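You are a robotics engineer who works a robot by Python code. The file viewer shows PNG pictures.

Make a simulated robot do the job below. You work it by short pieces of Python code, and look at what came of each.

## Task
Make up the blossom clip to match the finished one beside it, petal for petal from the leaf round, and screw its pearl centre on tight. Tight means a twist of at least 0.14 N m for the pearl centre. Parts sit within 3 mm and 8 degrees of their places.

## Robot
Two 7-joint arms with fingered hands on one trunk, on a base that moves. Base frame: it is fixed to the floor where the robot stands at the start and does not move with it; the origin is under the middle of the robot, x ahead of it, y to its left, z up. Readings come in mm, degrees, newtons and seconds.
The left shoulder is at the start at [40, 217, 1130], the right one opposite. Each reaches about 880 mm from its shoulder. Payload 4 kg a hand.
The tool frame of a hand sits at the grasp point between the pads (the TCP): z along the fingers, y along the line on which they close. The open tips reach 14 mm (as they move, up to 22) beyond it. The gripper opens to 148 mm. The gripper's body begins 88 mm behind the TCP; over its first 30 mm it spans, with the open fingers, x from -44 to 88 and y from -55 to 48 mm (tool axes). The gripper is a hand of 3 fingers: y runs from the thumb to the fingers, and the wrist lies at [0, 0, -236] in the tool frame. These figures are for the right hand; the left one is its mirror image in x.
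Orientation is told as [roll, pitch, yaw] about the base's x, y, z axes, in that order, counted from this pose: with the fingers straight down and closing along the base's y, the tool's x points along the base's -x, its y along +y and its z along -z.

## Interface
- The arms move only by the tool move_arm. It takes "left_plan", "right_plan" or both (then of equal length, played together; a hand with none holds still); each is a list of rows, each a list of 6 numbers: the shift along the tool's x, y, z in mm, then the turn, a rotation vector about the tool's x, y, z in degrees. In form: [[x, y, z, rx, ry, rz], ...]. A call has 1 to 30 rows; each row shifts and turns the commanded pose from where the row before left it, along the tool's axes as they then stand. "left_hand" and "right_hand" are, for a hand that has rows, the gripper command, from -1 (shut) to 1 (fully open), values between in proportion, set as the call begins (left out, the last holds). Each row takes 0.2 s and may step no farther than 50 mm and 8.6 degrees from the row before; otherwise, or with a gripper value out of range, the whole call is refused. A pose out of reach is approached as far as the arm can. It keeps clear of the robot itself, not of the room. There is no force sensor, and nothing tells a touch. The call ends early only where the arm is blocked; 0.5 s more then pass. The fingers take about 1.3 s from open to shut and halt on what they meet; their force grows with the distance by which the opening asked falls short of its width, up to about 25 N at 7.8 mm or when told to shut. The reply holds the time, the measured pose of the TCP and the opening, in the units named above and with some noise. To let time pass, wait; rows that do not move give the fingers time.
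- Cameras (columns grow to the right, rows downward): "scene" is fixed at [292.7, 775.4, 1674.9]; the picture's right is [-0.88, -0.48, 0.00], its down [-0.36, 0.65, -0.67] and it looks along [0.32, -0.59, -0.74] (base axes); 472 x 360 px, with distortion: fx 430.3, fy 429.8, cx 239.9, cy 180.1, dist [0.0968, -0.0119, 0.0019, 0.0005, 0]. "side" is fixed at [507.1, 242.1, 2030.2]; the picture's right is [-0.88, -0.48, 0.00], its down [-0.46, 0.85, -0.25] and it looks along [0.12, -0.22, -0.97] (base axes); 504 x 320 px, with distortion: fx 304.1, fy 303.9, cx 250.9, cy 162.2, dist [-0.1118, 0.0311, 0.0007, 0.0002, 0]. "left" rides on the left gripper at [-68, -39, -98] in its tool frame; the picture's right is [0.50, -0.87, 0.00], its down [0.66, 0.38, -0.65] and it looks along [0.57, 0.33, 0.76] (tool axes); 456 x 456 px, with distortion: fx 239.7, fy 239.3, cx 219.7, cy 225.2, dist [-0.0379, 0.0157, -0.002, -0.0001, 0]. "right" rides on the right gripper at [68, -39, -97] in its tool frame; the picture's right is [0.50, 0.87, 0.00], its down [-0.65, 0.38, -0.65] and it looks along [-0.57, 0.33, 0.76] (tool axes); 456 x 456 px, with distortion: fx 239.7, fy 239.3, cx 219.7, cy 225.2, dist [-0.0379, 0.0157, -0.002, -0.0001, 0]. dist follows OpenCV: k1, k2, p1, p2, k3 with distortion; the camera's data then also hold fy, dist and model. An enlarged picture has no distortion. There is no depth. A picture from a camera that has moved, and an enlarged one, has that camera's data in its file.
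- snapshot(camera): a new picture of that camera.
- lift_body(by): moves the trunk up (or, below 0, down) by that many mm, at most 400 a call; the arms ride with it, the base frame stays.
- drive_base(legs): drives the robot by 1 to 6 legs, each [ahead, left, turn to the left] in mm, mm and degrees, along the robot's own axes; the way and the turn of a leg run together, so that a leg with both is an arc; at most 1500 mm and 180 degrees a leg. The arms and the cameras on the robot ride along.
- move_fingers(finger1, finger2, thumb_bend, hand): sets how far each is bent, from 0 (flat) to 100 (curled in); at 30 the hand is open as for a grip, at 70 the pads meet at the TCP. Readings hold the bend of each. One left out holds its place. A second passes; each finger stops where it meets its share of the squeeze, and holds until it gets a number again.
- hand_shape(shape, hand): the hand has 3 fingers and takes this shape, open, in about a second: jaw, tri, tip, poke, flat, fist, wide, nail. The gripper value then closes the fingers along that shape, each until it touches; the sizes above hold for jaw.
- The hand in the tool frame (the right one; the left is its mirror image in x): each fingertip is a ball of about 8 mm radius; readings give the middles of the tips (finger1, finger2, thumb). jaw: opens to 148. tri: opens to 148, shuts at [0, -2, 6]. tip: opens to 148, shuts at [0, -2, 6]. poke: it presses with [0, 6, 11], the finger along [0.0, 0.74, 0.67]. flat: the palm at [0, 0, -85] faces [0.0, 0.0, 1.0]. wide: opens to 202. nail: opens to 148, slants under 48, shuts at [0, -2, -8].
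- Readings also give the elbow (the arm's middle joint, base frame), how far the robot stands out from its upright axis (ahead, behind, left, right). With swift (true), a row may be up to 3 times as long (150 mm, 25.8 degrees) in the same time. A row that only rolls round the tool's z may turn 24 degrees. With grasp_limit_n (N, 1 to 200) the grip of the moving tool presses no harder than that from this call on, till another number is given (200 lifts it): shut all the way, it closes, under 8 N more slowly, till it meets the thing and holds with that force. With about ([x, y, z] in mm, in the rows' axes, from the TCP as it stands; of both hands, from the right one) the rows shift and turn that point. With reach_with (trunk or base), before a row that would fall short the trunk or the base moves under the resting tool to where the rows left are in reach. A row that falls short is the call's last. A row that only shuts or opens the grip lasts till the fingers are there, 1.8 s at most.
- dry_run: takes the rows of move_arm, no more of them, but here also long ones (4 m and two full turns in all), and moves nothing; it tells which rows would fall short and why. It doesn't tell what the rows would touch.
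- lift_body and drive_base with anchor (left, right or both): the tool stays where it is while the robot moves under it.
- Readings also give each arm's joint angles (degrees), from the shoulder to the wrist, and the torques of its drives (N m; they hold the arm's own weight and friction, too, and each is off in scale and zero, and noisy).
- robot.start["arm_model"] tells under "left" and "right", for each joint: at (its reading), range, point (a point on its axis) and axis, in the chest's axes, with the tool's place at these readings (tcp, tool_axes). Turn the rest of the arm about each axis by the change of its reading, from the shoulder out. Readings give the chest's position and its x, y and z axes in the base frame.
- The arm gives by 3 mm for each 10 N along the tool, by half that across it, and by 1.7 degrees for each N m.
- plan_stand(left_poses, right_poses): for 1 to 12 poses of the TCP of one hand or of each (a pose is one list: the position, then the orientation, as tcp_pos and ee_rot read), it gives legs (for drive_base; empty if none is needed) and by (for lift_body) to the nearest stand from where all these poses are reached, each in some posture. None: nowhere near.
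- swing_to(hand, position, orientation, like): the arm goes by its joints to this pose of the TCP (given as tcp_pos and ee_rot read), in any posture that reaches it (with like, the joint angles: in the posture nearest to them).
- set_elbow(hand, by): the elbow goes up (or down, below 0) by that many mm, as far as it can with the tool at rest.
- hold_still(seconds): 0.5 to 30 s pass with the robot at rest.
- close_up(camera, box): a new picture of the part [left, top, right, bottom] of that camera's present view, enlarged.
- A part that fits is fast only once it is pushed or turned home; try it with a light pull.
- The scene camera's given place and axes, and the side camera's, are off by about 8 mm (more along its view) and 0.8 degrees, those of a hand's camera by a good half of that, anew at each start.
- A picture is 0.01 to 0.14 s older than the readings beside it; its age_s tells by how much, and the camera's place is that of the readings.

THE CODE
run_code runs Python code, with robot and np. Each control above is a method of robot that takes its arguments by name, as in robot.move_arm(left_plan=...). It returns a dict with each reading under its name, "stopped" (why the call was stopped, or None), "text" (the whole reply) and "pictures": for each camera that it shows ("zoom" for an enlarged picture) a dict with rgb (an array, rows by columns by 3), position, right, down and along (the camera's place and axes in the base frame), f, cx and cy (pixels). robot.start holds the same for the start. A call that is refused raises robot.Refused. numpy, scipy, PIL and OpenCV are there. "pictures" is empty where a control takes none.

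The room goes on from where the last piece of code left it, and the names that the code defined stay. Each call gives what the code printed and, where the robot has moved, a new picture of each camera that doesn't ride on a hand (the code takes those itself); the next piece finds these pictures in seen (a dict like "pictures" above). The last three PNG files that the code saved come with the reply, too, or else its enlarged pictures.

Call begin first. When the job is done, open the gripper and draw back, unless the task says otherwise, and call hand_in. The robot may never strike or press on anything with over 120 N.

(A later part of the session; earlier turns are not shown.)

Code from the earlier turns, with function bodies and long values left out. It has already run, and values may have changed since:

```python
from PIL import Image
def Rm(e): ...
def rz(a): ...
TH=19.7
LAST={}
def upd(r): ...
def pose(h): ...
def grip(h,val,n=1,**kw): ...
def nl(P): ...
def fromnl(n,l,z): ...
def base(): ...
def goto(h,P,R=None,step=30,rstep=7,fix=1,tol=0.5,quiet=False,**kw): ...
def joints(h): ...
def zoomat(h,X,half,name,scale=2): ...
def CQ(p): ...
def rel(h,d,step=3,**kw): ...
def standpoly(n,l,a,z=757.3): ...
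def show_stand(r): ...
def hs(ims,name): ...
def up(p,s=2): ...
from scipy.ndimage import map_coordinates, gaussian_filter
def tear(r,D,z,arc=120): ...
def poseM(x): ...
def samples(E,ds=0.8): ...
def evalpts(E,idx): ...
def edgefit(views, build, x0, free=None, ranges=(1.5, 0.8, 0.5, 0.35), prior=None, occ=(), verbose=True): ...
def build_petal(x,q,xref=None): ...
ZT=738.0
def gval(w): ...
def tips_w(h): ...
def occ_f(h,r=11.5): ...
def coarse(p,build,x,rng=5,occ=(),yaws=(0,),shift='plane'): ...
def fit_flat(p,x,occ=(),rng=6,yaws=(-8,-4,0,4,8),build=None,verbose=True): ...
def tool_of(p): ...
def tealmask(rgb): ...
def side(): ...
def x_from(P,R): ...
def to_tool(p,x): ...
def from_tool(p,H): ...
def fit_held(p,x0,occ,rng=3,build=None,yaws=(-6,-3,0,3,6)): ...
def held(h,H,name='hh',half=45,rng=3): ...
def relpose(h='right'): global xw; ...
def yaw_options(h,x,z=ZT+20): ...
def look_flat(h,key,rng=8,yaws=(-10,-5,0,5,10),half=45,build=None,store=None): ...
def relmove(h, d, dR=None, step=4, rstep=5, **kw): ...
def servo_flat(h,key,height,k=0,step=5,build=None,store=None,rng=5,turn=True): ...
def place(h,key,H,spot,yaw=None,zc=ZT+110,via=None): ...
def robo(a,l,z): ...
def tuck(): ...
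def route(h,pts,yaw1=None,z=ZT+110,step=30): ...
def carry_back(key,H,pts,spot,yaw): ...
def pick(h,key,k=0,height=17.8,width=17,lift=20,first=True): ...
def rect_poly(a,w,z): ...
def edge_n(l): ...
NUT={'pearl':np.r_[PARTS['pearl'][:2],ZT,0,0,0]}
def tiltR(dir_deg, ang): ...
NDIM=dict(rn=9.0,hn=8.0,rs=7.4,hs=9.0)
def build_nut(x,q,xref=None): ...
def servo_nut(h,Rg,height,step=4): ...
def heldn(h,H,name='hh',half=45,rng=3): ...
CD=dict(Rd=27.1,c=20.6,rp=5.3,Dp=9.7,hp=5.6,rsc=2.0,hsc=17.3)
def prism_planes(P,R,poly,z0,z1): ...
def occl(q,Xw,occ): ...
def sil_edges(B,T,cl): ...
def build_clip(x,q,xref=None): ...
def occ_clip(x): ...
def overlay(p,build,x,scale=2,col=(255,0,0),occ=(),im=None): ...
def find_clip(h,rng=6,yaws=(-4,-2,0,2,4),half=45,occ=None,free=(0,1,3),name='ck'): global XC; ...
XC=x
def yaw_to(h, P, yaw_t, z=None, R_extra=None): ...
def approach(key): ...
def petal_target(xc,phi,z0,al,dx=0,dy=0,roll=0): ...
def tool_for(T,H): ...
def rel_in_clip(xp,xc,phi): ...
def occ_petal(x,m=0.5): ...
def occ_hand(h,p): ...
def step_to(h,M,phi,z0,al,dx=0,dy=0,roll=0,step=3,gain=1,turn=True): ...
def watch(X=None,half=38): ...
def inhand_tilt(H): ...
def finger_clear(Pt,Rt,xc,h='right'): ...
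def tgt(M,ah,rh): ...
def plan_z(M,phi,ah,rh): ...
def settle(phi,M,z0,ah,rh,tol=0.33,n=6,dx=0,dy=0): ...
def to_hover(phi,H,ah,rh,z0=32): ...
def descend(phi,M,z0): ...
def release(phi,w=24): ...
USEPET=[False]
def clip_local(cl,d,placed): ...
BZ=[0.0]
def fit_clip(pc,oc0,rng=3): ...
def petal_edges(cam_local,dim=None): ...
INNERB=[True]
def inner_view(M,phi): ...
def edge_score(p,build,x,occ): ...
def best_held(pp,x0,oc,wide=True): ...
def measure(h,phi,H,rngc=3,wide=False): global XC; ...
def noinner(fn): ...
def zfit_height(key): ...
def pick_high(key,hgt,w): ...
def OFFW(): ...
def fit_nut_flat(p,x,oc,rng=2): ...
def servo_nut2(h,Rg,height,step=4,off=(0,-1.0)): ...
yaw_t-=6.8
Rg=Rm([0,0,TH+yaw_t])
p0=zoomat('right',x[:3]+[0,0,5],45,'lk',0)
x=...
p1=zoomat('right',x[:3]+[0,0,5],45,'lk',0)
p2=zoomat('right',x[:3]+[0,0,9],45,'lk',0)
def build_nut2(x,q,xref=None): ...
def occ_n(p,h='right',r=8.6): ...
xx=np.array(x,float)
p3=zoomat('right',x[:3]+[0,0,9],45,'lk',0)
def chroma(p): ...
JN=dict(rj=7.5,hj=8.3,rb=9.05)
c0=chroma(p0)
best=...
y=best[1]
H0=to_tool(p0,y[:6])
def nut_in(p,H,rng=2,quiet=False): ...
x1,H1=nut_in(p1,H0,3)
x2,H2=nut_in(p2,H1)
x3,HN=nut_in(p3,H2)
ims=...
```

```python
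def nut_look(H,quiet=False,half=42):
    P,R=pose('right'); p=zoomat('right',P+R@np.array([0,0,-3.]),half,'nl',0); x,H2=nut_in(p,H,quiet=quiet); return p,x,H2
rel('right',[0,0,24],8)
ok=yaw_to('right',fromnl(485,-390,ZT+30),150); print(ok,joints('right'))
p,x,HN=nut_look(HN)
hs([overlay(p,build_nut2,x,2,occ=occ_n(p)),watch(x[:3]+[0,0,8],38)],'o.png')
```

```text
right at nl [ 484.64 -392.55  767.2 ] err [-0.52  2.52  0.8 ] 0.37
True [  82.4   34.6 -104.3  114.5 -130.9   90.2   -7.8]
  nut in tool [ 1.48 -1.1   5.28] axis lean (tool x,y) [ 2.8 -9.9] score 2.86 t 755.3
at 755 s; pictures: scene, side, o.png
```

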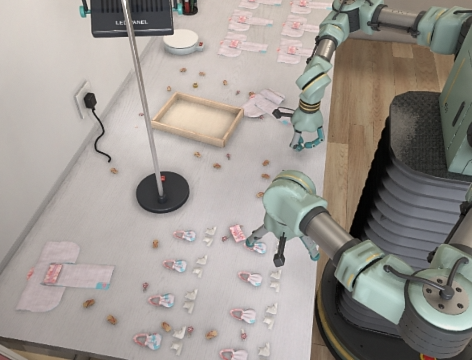

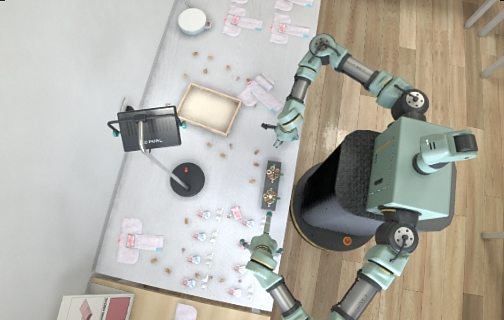

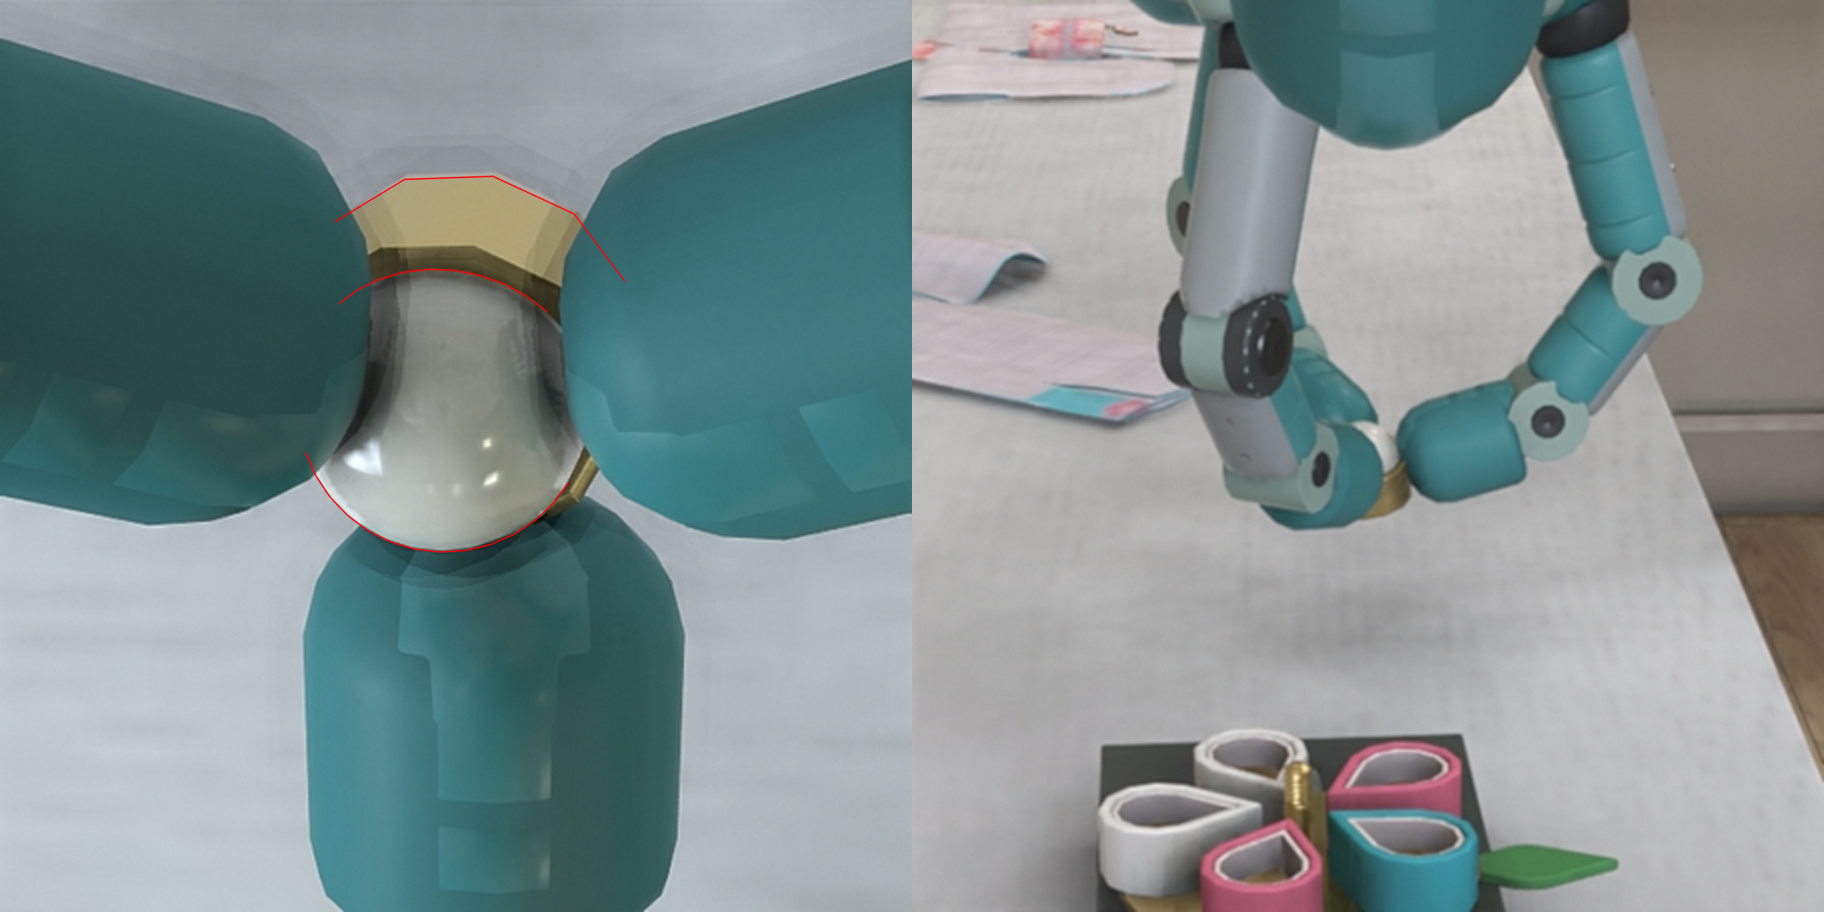

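```python
Pt,Rt=tool_of(p); zb=(Pt+Rt@HN[0])[2]; print('nut bottom',zb)
rel('right',[0,0,-(zb-ZT-1.2)],6)
p,x,HN=nut_look(HN); print(x[2])
grip('right',gval(30),grasp_limit_n=200)
NUT['pearl']=np.r_[x[:2],ZT,x[3],0,0]
p=zoomat('right',x[:3]+[0,0,5],45,'lk',0); oc=occ_n(p); c=chroma(p)
x=coarse(c,build_nut2,NUT['pearl'],5,oc,(-10,-5,0,5,10)); x=edgefit([c,p],build_nut2,x,free=[0,1,2,3],occ=oc,ranges=(.5,.3,.25)); print(nl(x[:3]),to_tool(p,x)[0]); NUT['pearl']=x
hs([overlay(p,build_nut2,x,2,occ=oc),watch(x[:3]+[0,0,8],38)],'o.png')
```

```text
nut bottom 762.7251075468652
  nut in tool [ 1.46 -1.22  5.2 ] axis lean (tool x,y) [ 2.7 -8.3] score 2.84 t 756.5
740.0966546698122
fit [ 593.09 -202.05  738.9   -80.65    0.      0.  ] n [(47, 55), (55, 55)] med 0.026
[ 490.27 -390.15  738.9 ] [ 1.95 -1.9   5.74]
at 758 s; pictures: scene, side, o.png
```

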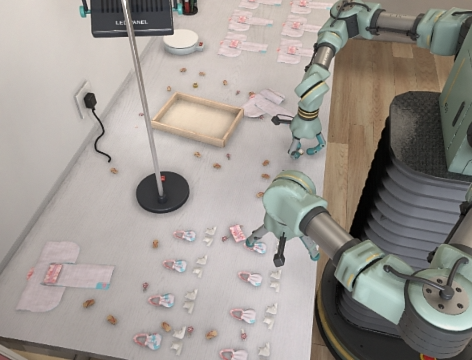

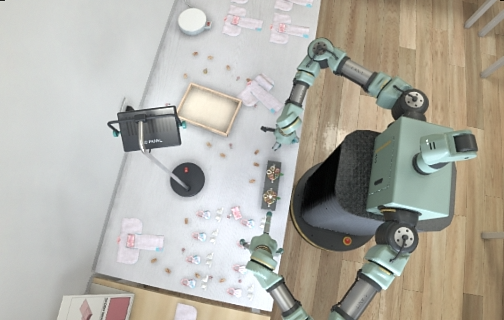

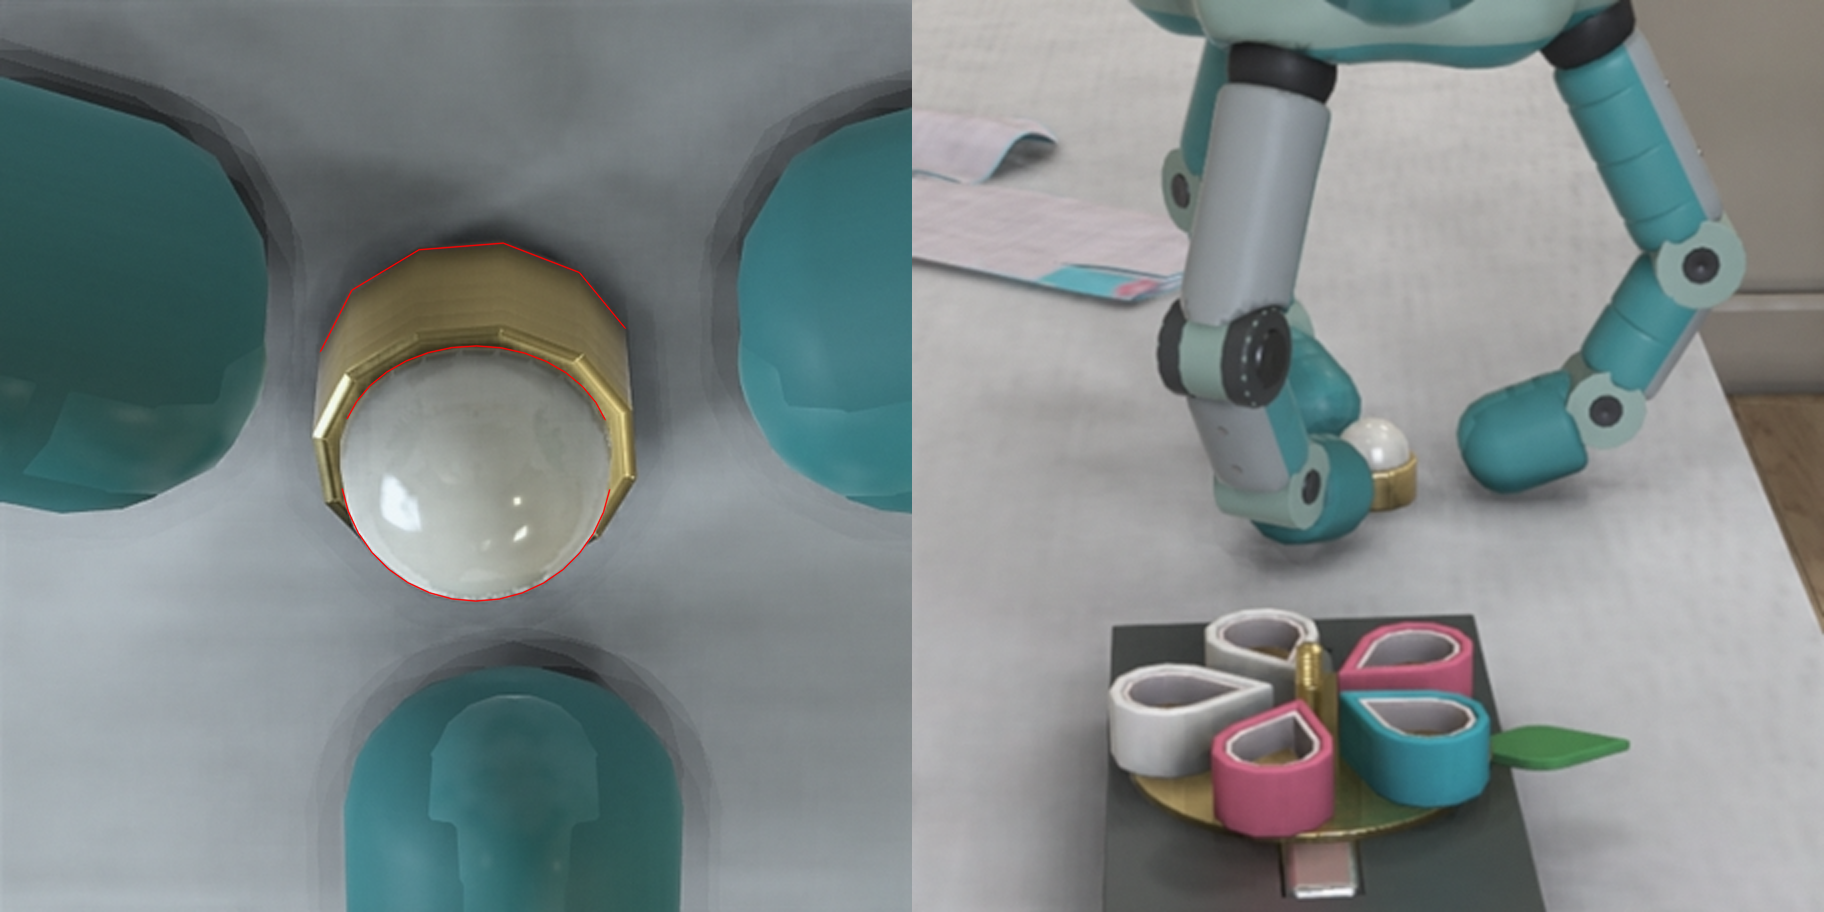

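```python
def nut_tab(quiet=False,rng=4):
    x=NUT['pearl']; p=zoomat('right',x[:3]+[0,0,5],45,'lk',0); oc=occ_n(p); c=chroma(p)
    x=coarse(c,build_nut2,np.r_[x[:4],0,0],rng,oc,(-10,-5,0,5,10),shift='ray'); x=edgefit([c,p],build_nut2,x,free=[0,1,2,3],occ=oc,ranges=(.5,.3,.25),verbose=False); NUT['pearl']=x
    H=to_tool(p,x)
    if not quiet: print('  nut in tool',H[0],'z',x[2].round(1),'yaw',(x[3]-TH).round(1),'tq',LAST['right_joint torques'] if 'right_joint torques' in LAST else '')
    return p,x,H
print([k for k in LAST if 'right' in k])
rel('right',[0,0,6],6)
x=NUT['pearl']; yf=x[3]-TH+15; yaw_t=yf+30*np.round((245-yf)/30); Rg=Rm([0,0,TH+yaw_t])
p_,R_=pose('right'); yaw_to('right',p_,yaw_t); print(joints('right'))
def center_on(height,step=3,off=(1.2,-1.4)):
    p,x,H=nut_tab(); Pt,Rt=tool_of(p); d=x[:3]-Rg@np.array([off[0],off[1],height])-Pt; relmove('right',d,Rg@Rt.T,step)
center_on(8); center_on(5.5,2)
for i in range(6):
    p,x,H=nut_tab(); print('     tips z',np.array(LAST['right_fingertips'])[:,2]); rel('right',[0,0,-1],1)
p,x,H=nut_tab()
hs([overlay(p,build_nut2,x,2),watch(x[:3]+[0,0,8],38)],'o.png')
```

```text
['right_tcp_pos', 'right_ee_rot', 'right_gripper_width', 'right_shape', 'right_bend', 'right_fingertips', 'right_joint angles', 'right_joint torques', 'right_elbow', "right joints allow a turn about the tool's z of", 'right hand out of reach, approached as far as the arm can']
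right at nl [ 488.71 -390.39  749.4 ] err [-2.2 -0.9  0.3] 0.39
right at nl [ 484.91 -391.79  750.5 ] err [ 0.9  1.7 -0.8] 0.3
[  91.9   29.6 -121.1  113.  -121.5   72.9  -93. ]
  nut in tool [ 5.65  2.81 11.59] z 738.8 yaw -99.8 tq [17.67, -0.48, 3.28, 2.0, -0.04, -0.04, 0.17]
  nut in tool [ 1.29 -0.83  8.25] z 739.5 yaw -100.2 tq [16.94, -0.04, 3.77, 2.2, -0.2, -0.02, 0.29]
  nut in tool [ 0.56 -1.63  5.63] z 737.8 yaw -99.4 tq [17.23, -0.77, 3.29, 1.73, -0.25, -0.01, 0.29]
     tips z [-8.4 -8.7 -7.8]
  nut in tool [-0.04 -1.42  4.23] z 738.5 yaw -99.6 tq [17.42, 0.17, 3.58, 1.54, -0.16, 0.05, 0.19]
     tips z [-8.4 -8.7 -7.8]
  nut in tool [ 0.34 -1.78  3.56] z 738.6 yaw -99.6 tq [16.47, -0.24, 3.67, 2.01, -0.22, -0.03, 0.18]
     tips z [-8.4 -8.7 -7.8]
  nut in tool [ 0.51 -2.02  2.5 ] z 739.2 yaw -99.9 tq [17.02, 0.25, 3.34, 1.9, -0.25, -0.01, 0.14]
     tips z [-8.4 -8.7 -7.8]
  nut in tool [ 0.26 -2.07  1.51] z 739.1 yaw -99.7 tq [16.4, -0.43, 3.16, 1.79, -0.12, -0.07, 0.21]
     tips z [-8.4 -8.7 -7.8]
  nut in tool [ 0.48 -2.38  1.03] z 739.1 yaw -100.7 tq [15.77, -0.25, 2.21, 1.87, -0.26, -0.04, 0.23]
     tips z [-8.4 -8.7 -7.8]
  nut in tool [ 0.49 -2.63  0.77] z 739.7 yaw -100.8 tq [15.73, -0.63, 2.04, 2.85, -0.01, -0.03, 0.26]
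at 768 s; pictures: scene, side, o.png
```

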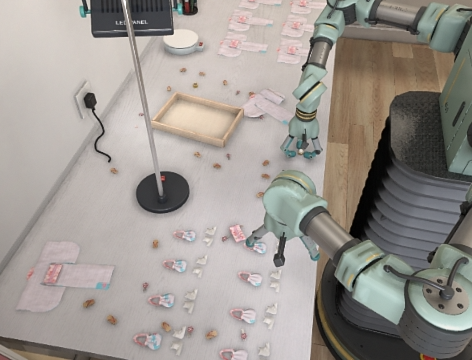

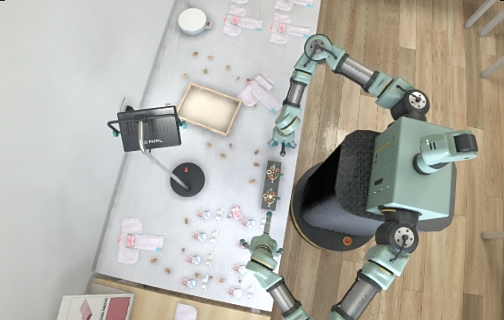

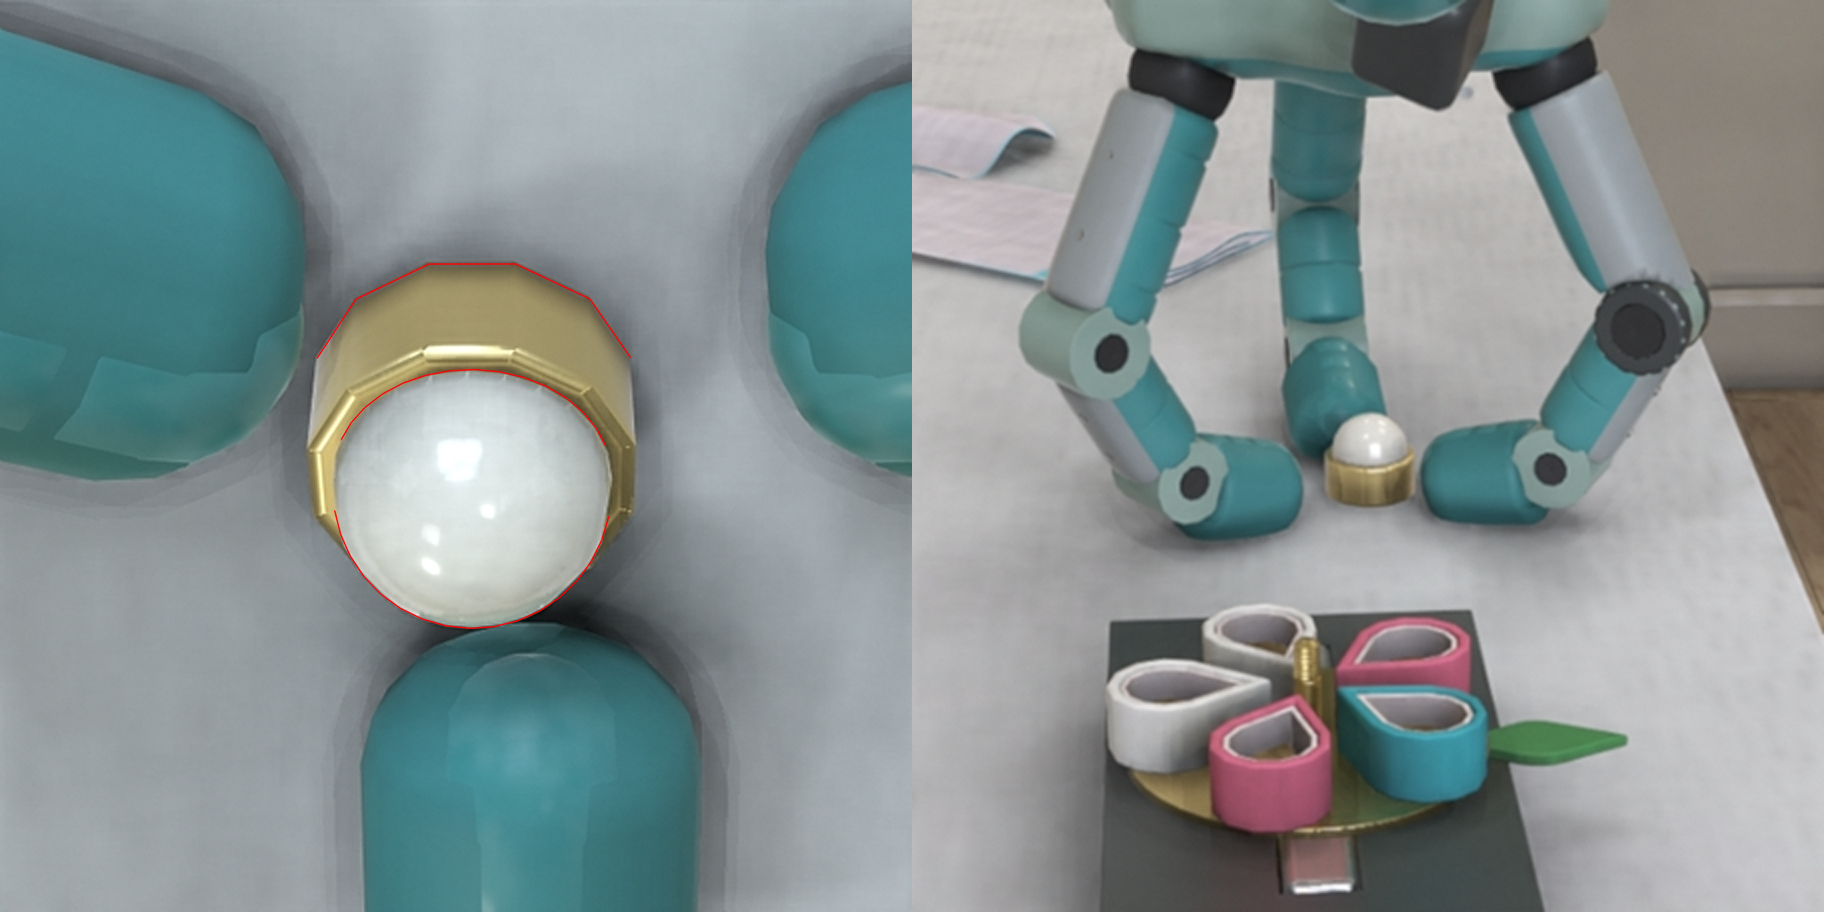

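```python
rel('right',[0,0,4],2)
center_on(3,2,off=(1.8,-.5)); center_on(2.5,2,off=(1.8,-.5))
p,x,H=nut_tab(); rel('right',[0,0,-(H[0][2]-0.3)],1); p,x,H=nut_tab()
grip('right',-1,grasp_limit_n=4); print(LAST['right_gripper_width'],LAST['right_fingertips'],LAST['right_bend'])
p1,x1,HN=nut_look(H); w1=watch(x1[:3]+[0,0,8],38)
rel('right',[0,0,6],3); p2,x2,HN=nut_look(HN)
for k in range(2):
    for d in([0,-25,0],[0,25,0]): rel('right',rz(TH)@np.array(d),25)
    upd(robot.hold_still(seconds=2)); p2,x2,HN=nut_look(HN)
w2=watch(x2[:3]+[0,0,8],38)
Image.fromarray(np.vstack([np.hstack([overlay(p1,build_nut2,x1,2)[100:700],w1[200:800]]),np.hstack([overlay(p2,build_nut2,x2,2)[100:700],w2[200:800]])])).save('o.png')
```

```text
nut in tool [ 0.61 -1.21  2.37] z 737.5 yaw -99.8 tq [18.02, 0.2, 3.71, 2.47, -0.13, 0.09, 0.22]
  nut in tool [ 1.8  -0.87  3.72] z 738.4 yaw -99.3 tq [17.5, 0.23, 3.73, 1.96, -0.12, 0.02, 0.18]
  nut in tool [ 1.59 -1.37  2.09] z 738.4 yaw -99.6 tq [17.61, 0.42, 3.37, 1.5, -0.03, 0.01, 0.15]
  nut in tool [ 1.71 -1.12  1.56] z 738.6 yaw -99.8 tq [16.23, -0.35, 3.05, 2.06, -0.04, 0.04, 0.24]
14.6 [[12.0, 7.2, -7.7], [-12.7, 6.4, -7.1], [0.5, -16.1, -7.3]] [72.0, 72.0, 59.0]
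  nut in tool [ 0.44 -0.75  1.15] axis lean (tool x,y) [0.4 0.5] score 3.57 t 771.6
  nut in tool [ 0.4  -0.87  0.98] axis lean (tool x,y) [-0.4  1. ] score 3.31 t 772.5
  nut in tool [ 0.11 -0.81  0.95] axis lean (tool x,y) [ 1.9 -0.3] score 3.35 t 776.3
  nut in tool [ 0.2  -0.97  0.89] axis lean (tool x,y) [ 0.2 -0.3] score 3.31 t 780.2
at 780 s; pictures: scene, side, o.png
```

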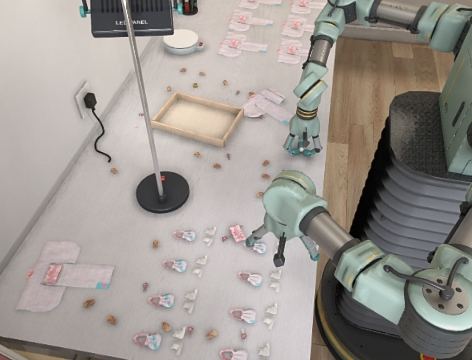

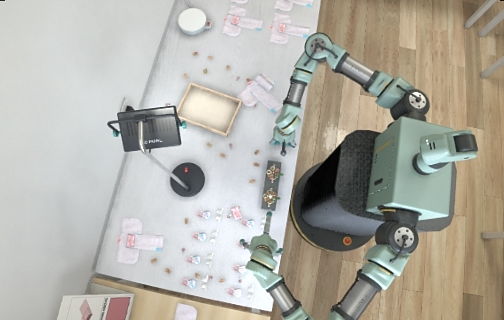

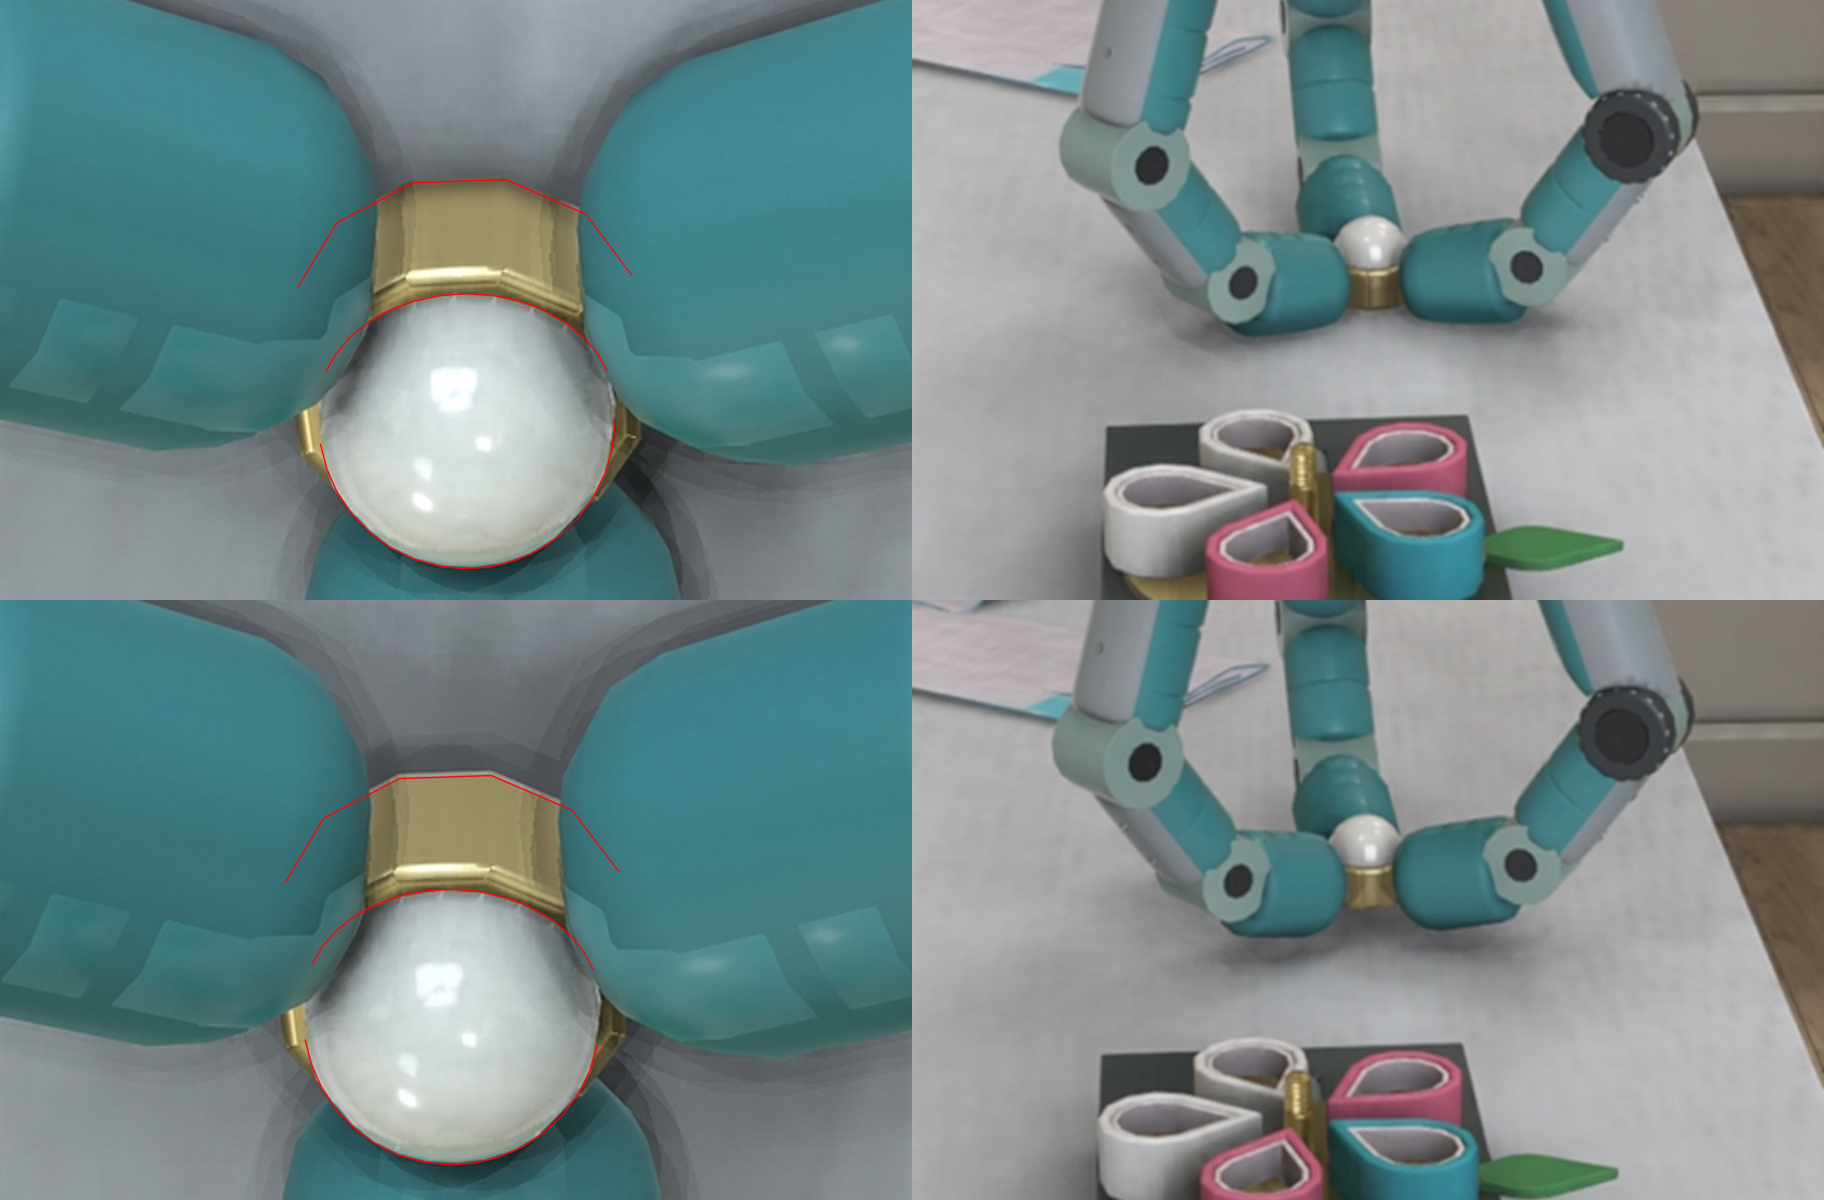

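```python
print(USEPET,BZ,INNERB)
def occ_nw(P,R,h='right',r=8.8):
    out=[]
    for t in np.array(LAST[h+'_fingertips']):
        u=np.array([t[0],t[1],0]); u/=np.linalg.norm(u); ax=u*0.97+np.array([0,0,-0.24]); ax2=u*0.62+np.array([0,0,-0.78])
        for s in(0,4,8,12,16,21): out.append((P+R@(t+ax*s+u*1.5+[0,0,.5]),r+(0 if s==0 else 1.8)))
        for s in(6,12,18,24,30,38): out.append((P+R@(t+ax*23+ax2*s),12))
    return out
def occ_nut(x):
    P,R=poseM(x); return [(P+R@np.array([0,0,4.]),10.6),(P+R@np.array([0,0,8.7]),8.5)]
XL=XC.copy()
def tip_of(xc):
    P,R=poseM(xc); return P+R@np.array([0,0,CD['hsc']])
def stereo(H,rng=3,show=True):
    global XC,XL
    P,R=pose('right'); pn=zoomat('right',P+R@np.array([0,0,-3.]),42,'nl',0); pc=zoomat('right',XC[:3]+[0,0,6],80,'mc',0); pl=zoomat('left',XL[:3]+[0,0,13],38,'w',0)
    Pt,Rt=tool_of(pn); xn=from_tool(pn,H); oh=occ_nw(Pt,Rt); oc=oh+occ_nut(xn)
    xc=fit_clip(pc,oc,rng); xc[:3]+=Pt-tool_of(pc)[0]; XC=np.r_[xc[:2],759.3*.5+xc[2]*.5,xc[3:]]
    d=XL[:3]-xc[:3]; ocl=[(C+d,r+1) for C,r in oc]
    xl=coarse(pl,build_clip,XL,2,ocl+occ_clip(XL),(0,),shift='ray'); xl[3]=xc[3]; xl=edgefit([pl],build_clip,xl,free=[0,1,2],occ=ocl+occ_clip(xl),ranges=(.8,.5,.35,.3),verbose=False); XL=xl
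    pl2=dict(pl); pl2['position']=np.array(pl['position'])+tip_of(xc)-tip_of(xl)
    cn,cl=chroma(pn),chroma(pl2)
    x1=coarse(cn,build_nut2,xn,1.0,oh,(-4,0,4),shift='ray'); x1=edgefit([cn],build_nut2,x1,free=[0,1,2,3],occ=oh,ranges=(.5,.3),verbose=False)
    o=CQ(pn)['position']; v=(x1[:3]-o)/np.linalg.norm(x1[:3]-o); best=None
    for s in np.arange(-4,4.1,.4):
        xx=x1.copy(); xx[:3]+=v*s; sc_=edge_score(cl,build_nut2,xx,oh)+edge_score(pl2,build_nut2,xx,oh)
        if best is None or sc_>best[0]: best=(sc_,xx,s)
    x=edgefit([cn,pn,cl,pl2],build_nut2,best[1],occ=oh,ranges=(.4,.3,.25),verbose=False,prior=lambda xx:(xx[4:6]-xn[4:6])*0.03)
    H2=to_tool(pn,x); dd=rz(-TH)@(x[:3]-tip_of(xc)); ax=rz(-TH)@poseM(x)[1][:,2]
    print('  nut-tip (n,l,z)',dd,'lean',np.degrees(ax[:2]).round(1),'H',H2[0],'clip',nl(xc[:3]),(xc[3]-TH).round(1),'left',nl(xl[:3]),'t',LAST['clock'])
    im=None
    if show:
        xl2=xl.copy(); xl2[:3]+=tip_of(xc)-tip_of(xl)
        a=overlay(pc,build_clip,xc,2,occ=oc+occ_clip(xc)); a=overlay(pc,build_nut2,x,2,col=(255,255,0),im=a,occ=oh)
        b=overlay(pl2,build_clip,xl2,2,occ=oc+occ_clip(xl2)); b=overlay(pl2,build_nut2,x,2,col=(255,255,0),im=b,occ=oh); im=np.hstack([a,np.rot90(b,2)])
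    return dict(H=H2,x=x,xc=xc,d=dd,p=pn,pl=pl,pc=pc,im=im)
p_,R_=pose('right'); rel('right',[0,0,800-p_[2]],12)
T=tip_of(XC); goto('right',np.r_[T[:2],800]-Rg@np.array([.2,-.9,0]),Rg,step=20,fix=0,quiet=True); rel('right',[0,0,T[2]+9-pose('right')[0][2]],5)
S=stereo(HN,5); Image.fromarray(S['im']).save('o.png'); print(joints('right'))
```

```text
[False] [-1.062092766398223] [True]
right at nl [ 507.69 -232.66  798.3 ] err [ 2.21 -2.06  1.7 ] 0.46
  nut-tip (n,l,z) [0.71 0.03 7.82] lean [-0.6 -1.1] H [-0.61 -0.32  2.48] clip [ 508.12 -234.06  760.31] -1.6 left [ 506.8  -230.57  761.94] t 785.0
[  92.7    7.1 -113.5   98.9 -113.8   78.8  -89.6]
at 785 s; pictures: scene, side, o.png
```

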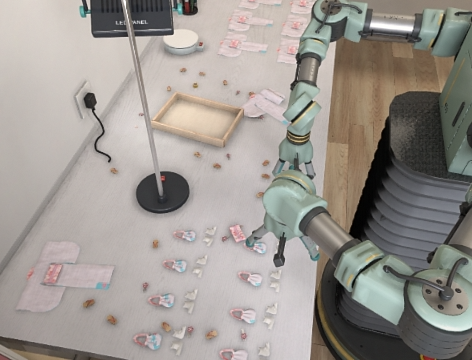

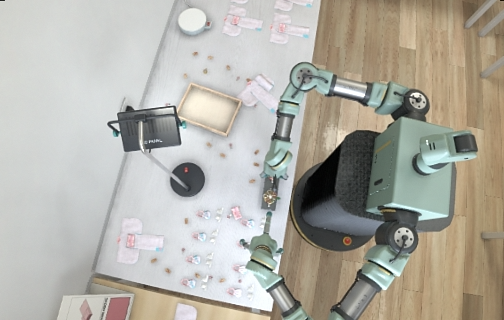

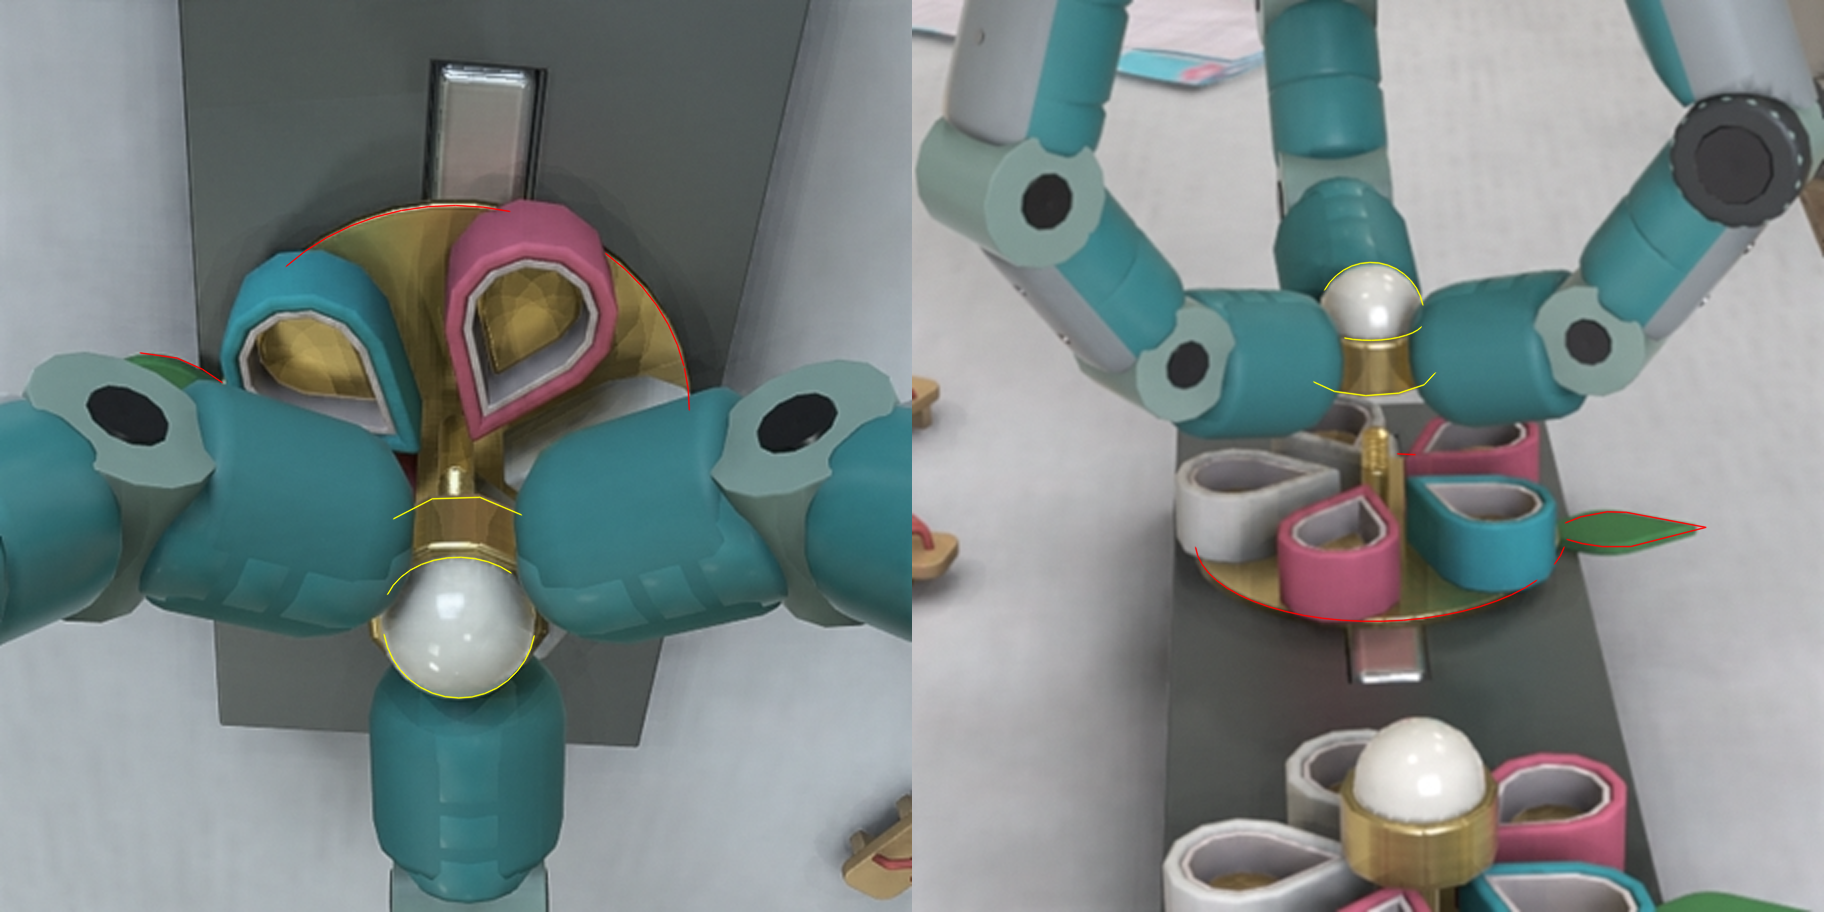

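```python
USEPET[0]=True
S=stereo(HN,3); Image.fromarray(S['im']).save('o.png')
```

```text
  nut-tip (n,l,z) [ 0.3  -0.29  7.95] lean [ 0.9 -1.5] H [-1.86 -0.41  4.15] clip [ 507.92 -234.84  758.51] -1.0 left [ 507.   -234.64  759.95] t 785.0
at 785 s; pictures: o.png
```

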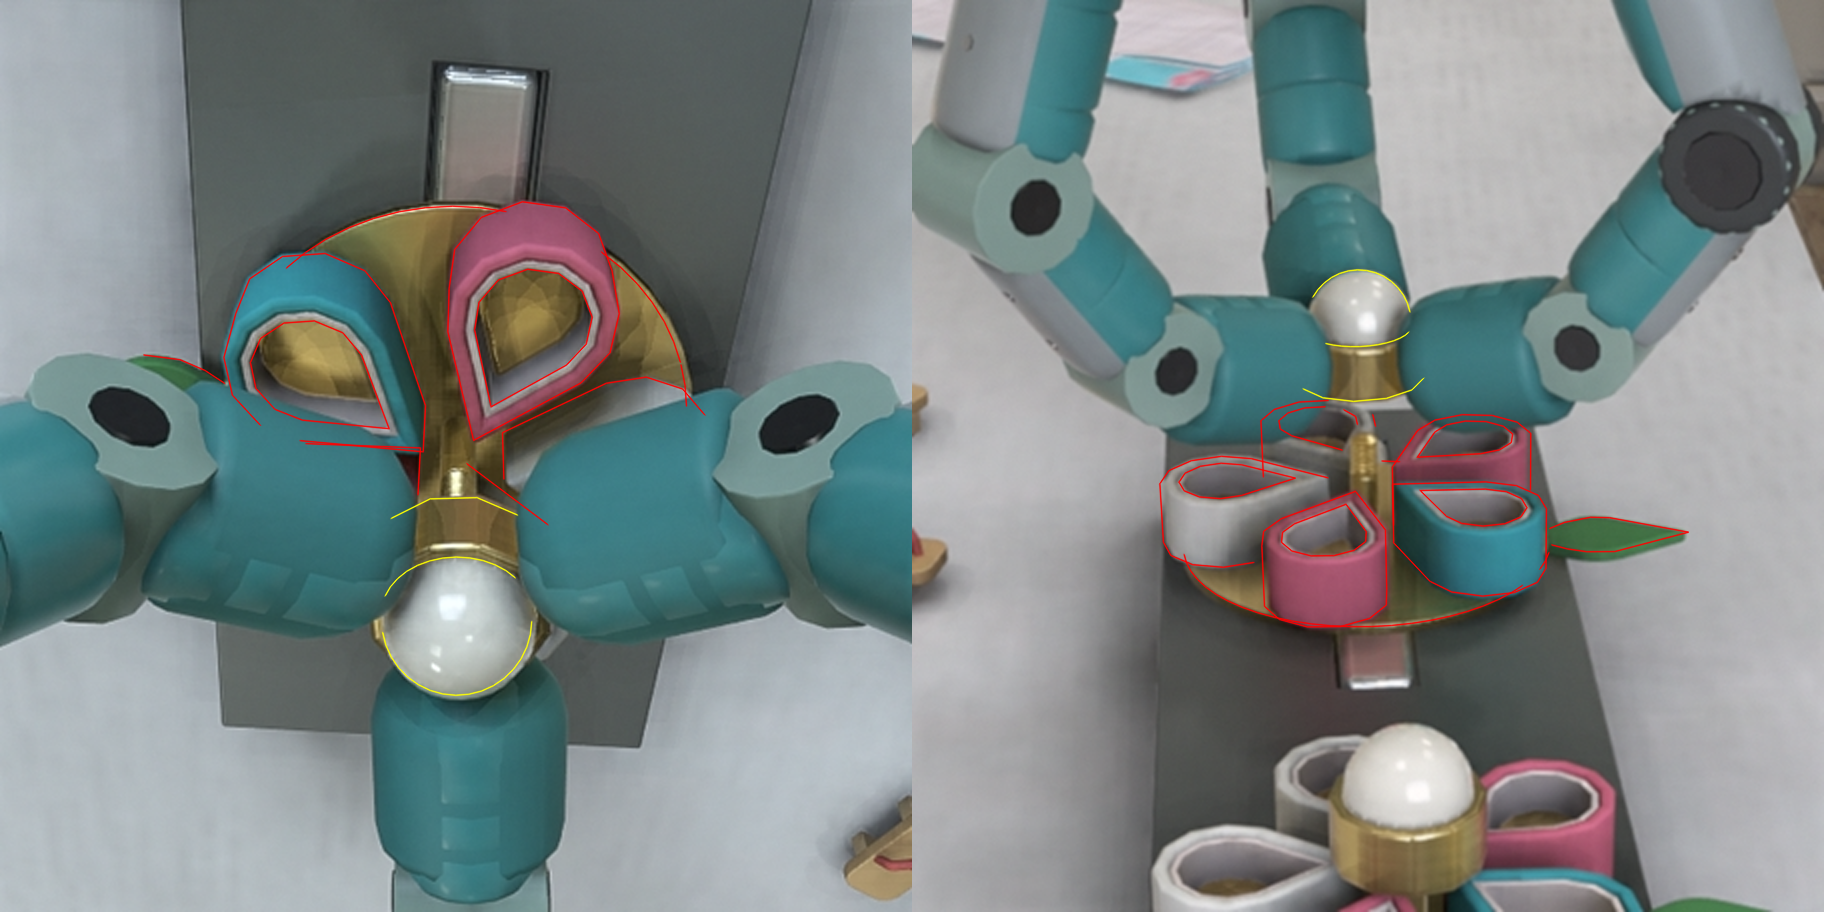

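```python
def stereo(H,rng=2.5,show=True,left=True):
    global XC,XL
    P,R=pose('right'); pn=zoomat('right',P+R@np.array([0,0,-3.]),42,'nl',0); pc=zoomat('right',XC[:3]+[0,0,6],80,'mc',0); pl=zoomat('left',XL[:3]+[0,0,13],38,'w',0)
    Pt,Rt=tool_of(pn); xn=from_tool(pn,H); oh=occ_nw(Pt,Rt); oc=oh+occ_nut(xn)
    xc=coarse(pc,build_clip,XC,rng,oc+occ_clip(XC),(0,),shift='ray'); xc=edgefit([pc],build_clip,xc,free=[0,1,2,3],occ=oc+occ_clip(xc),ranges=(.8,.5,.35,.3),verbose=False)
    XC=np.r_[xc[:2],759.3*.5+xc[2]*.5,xc[3:]]
    d=XL[:3]-xc[:3]; ocl=[(C+d,r+1) for C,r in oc]
    xl=coarse(pl,build_clip,XL,2,ocl+occ_clip(XL),(0,),shift='ray'); xl=edgefit([pl],build_clip,xl,free=[0,1,2,3],occ=ocl+occ_clip(xl),ranges=(.8,.5,.35,.3),verbose=False); XL=xl
    cn=chroma(pn); x1=coarse(cn,build_nut2,xn,1.0,oh,(-4,0,4),shift='ray')
    x1=edgefit([cn,pn],build_nut2,x1,occ=oh,ranges=(.4,.3,.25),verbose=False,prior=lambda xx:np.r_[(xx[4:6]-xn[4:6])*0.1,(xx[2]-xn[2])*0.2]); H2=to_tool(pn,x1)
    d=tip_of(xl)-tip_of(xc); x2=x1.copy(); x2[:3]+=d; ohl=[(C+d,r) for C,r in oh]; cl=chroma(pl)
    x2=coarse(cl,build_nut2,x2,3,ohl,(0,),shift='ray'); x2=edgefit([cl,pl],build_nut2,x2,free=[0,1,2],occ=ohl,ranges=(.5,.35,.3),verbose=False,prior=lambda xx,c=x2.copy():(xx[:3]-c[:3])@CQ(pl)['along']*np.array([3.]))
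    A=[];b=[]
    for q,qn,t_,n_ in((CQ(pc),CQ(pn),tip_of(xc),x1[:3]),(CQ(pl),CQ(pl),tip_of(xl),x2[:3])):
        # nut ray, put into the clip picture's frame; the nut lies on it
        Rn=np.array([qn['right'],qn['down'],qn['along']]); u=(n_-qn['position']); u/=np.linalg.norm(u)
        Pm=np.eye(3)-np.outer(u,u); A.append(Pm); b.append(Pm@(q['position']-t_))
    dd,res,_,_=np.linalg.lstsq(np.vstack(A),np.concatenate(b),rcond=None); dn=rz(-TH)@dd; ax=rz(-TH)@poseM(x1)[1][:,2]
    print('  nut-tip (n,l,z)',dn,'res',np.sqrt(res).round(2),'mono',rz(-TH)@(x1[:3]-tip_of(xc)),'lean',np.degrees(ax[:2]).round(1),'H',H2[0],'\n     clip',nl(xc[:3]),(xc[3]-TH).round(1),'left',nl(xl[:3]),(xl[3]-TH).round(1),'t',LAST['clock'],'tq',LAST['right_joint torques'])
    a=overlay(pc,build_clip,xc,2,occ=oc+occ_clip(xc)); a=overlay(pc,build_nut2,x1,2,col=(255,255,0),im=a,occ=oh)
    b=overlay(pl,build_clip,xl,2,occ=ocl+occ_clip(xl)); b=overlay(pl,build_nut2,x2,2,col=(255,255,0),im=b,occ=ohl); im=np.hstack([a,np.rot90(b,2)])
    return dict(H=H2,x=x1,xc=xc,xl=xl,x2=x2,d=dn,p=pn,pl=pl,pc=pc,im=im)
S=stereo(HN)
rel('right',rz(TH)@(np.array([0,0,2.2])-S['d']),2)
S=stereo(S['H']); Image.fromarray(S['im']).save('o.png')
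```

```text
nut-tip (n,l,z) [0.62 0.02 8.34] res [0.27] mono [ 0.7   1.68 10.45] lean [-0.5 -1.1] H [ 0.69 -1.18  0.61] 
     clip [ 507.89 -234.17  759.54] -1.0 left [ 506.94 -236.98  758.73] -0.2 t 785.0 tq [18.09, 0.36, 3.72, 1.49, -0.24, 0.04, 0.31]
  nut-tip (n,l,z) [ 0.45 -0.93  3.29] res [0.22] mono [0.5  0.58 5.23] lean [-0.3 -1.1] H [ 0.95 -1.29  0.41] 
     clip [ 508.76 -233.74  758.1 ] -1.1 left [ 506.9  -238.17  758.05] -0.0 t 786.1 tq [17.96, -0.21, 4.09, 0.89, -0.18, -0.07, 0.15]
at 786 s; pictures: scene, side, o.png
```

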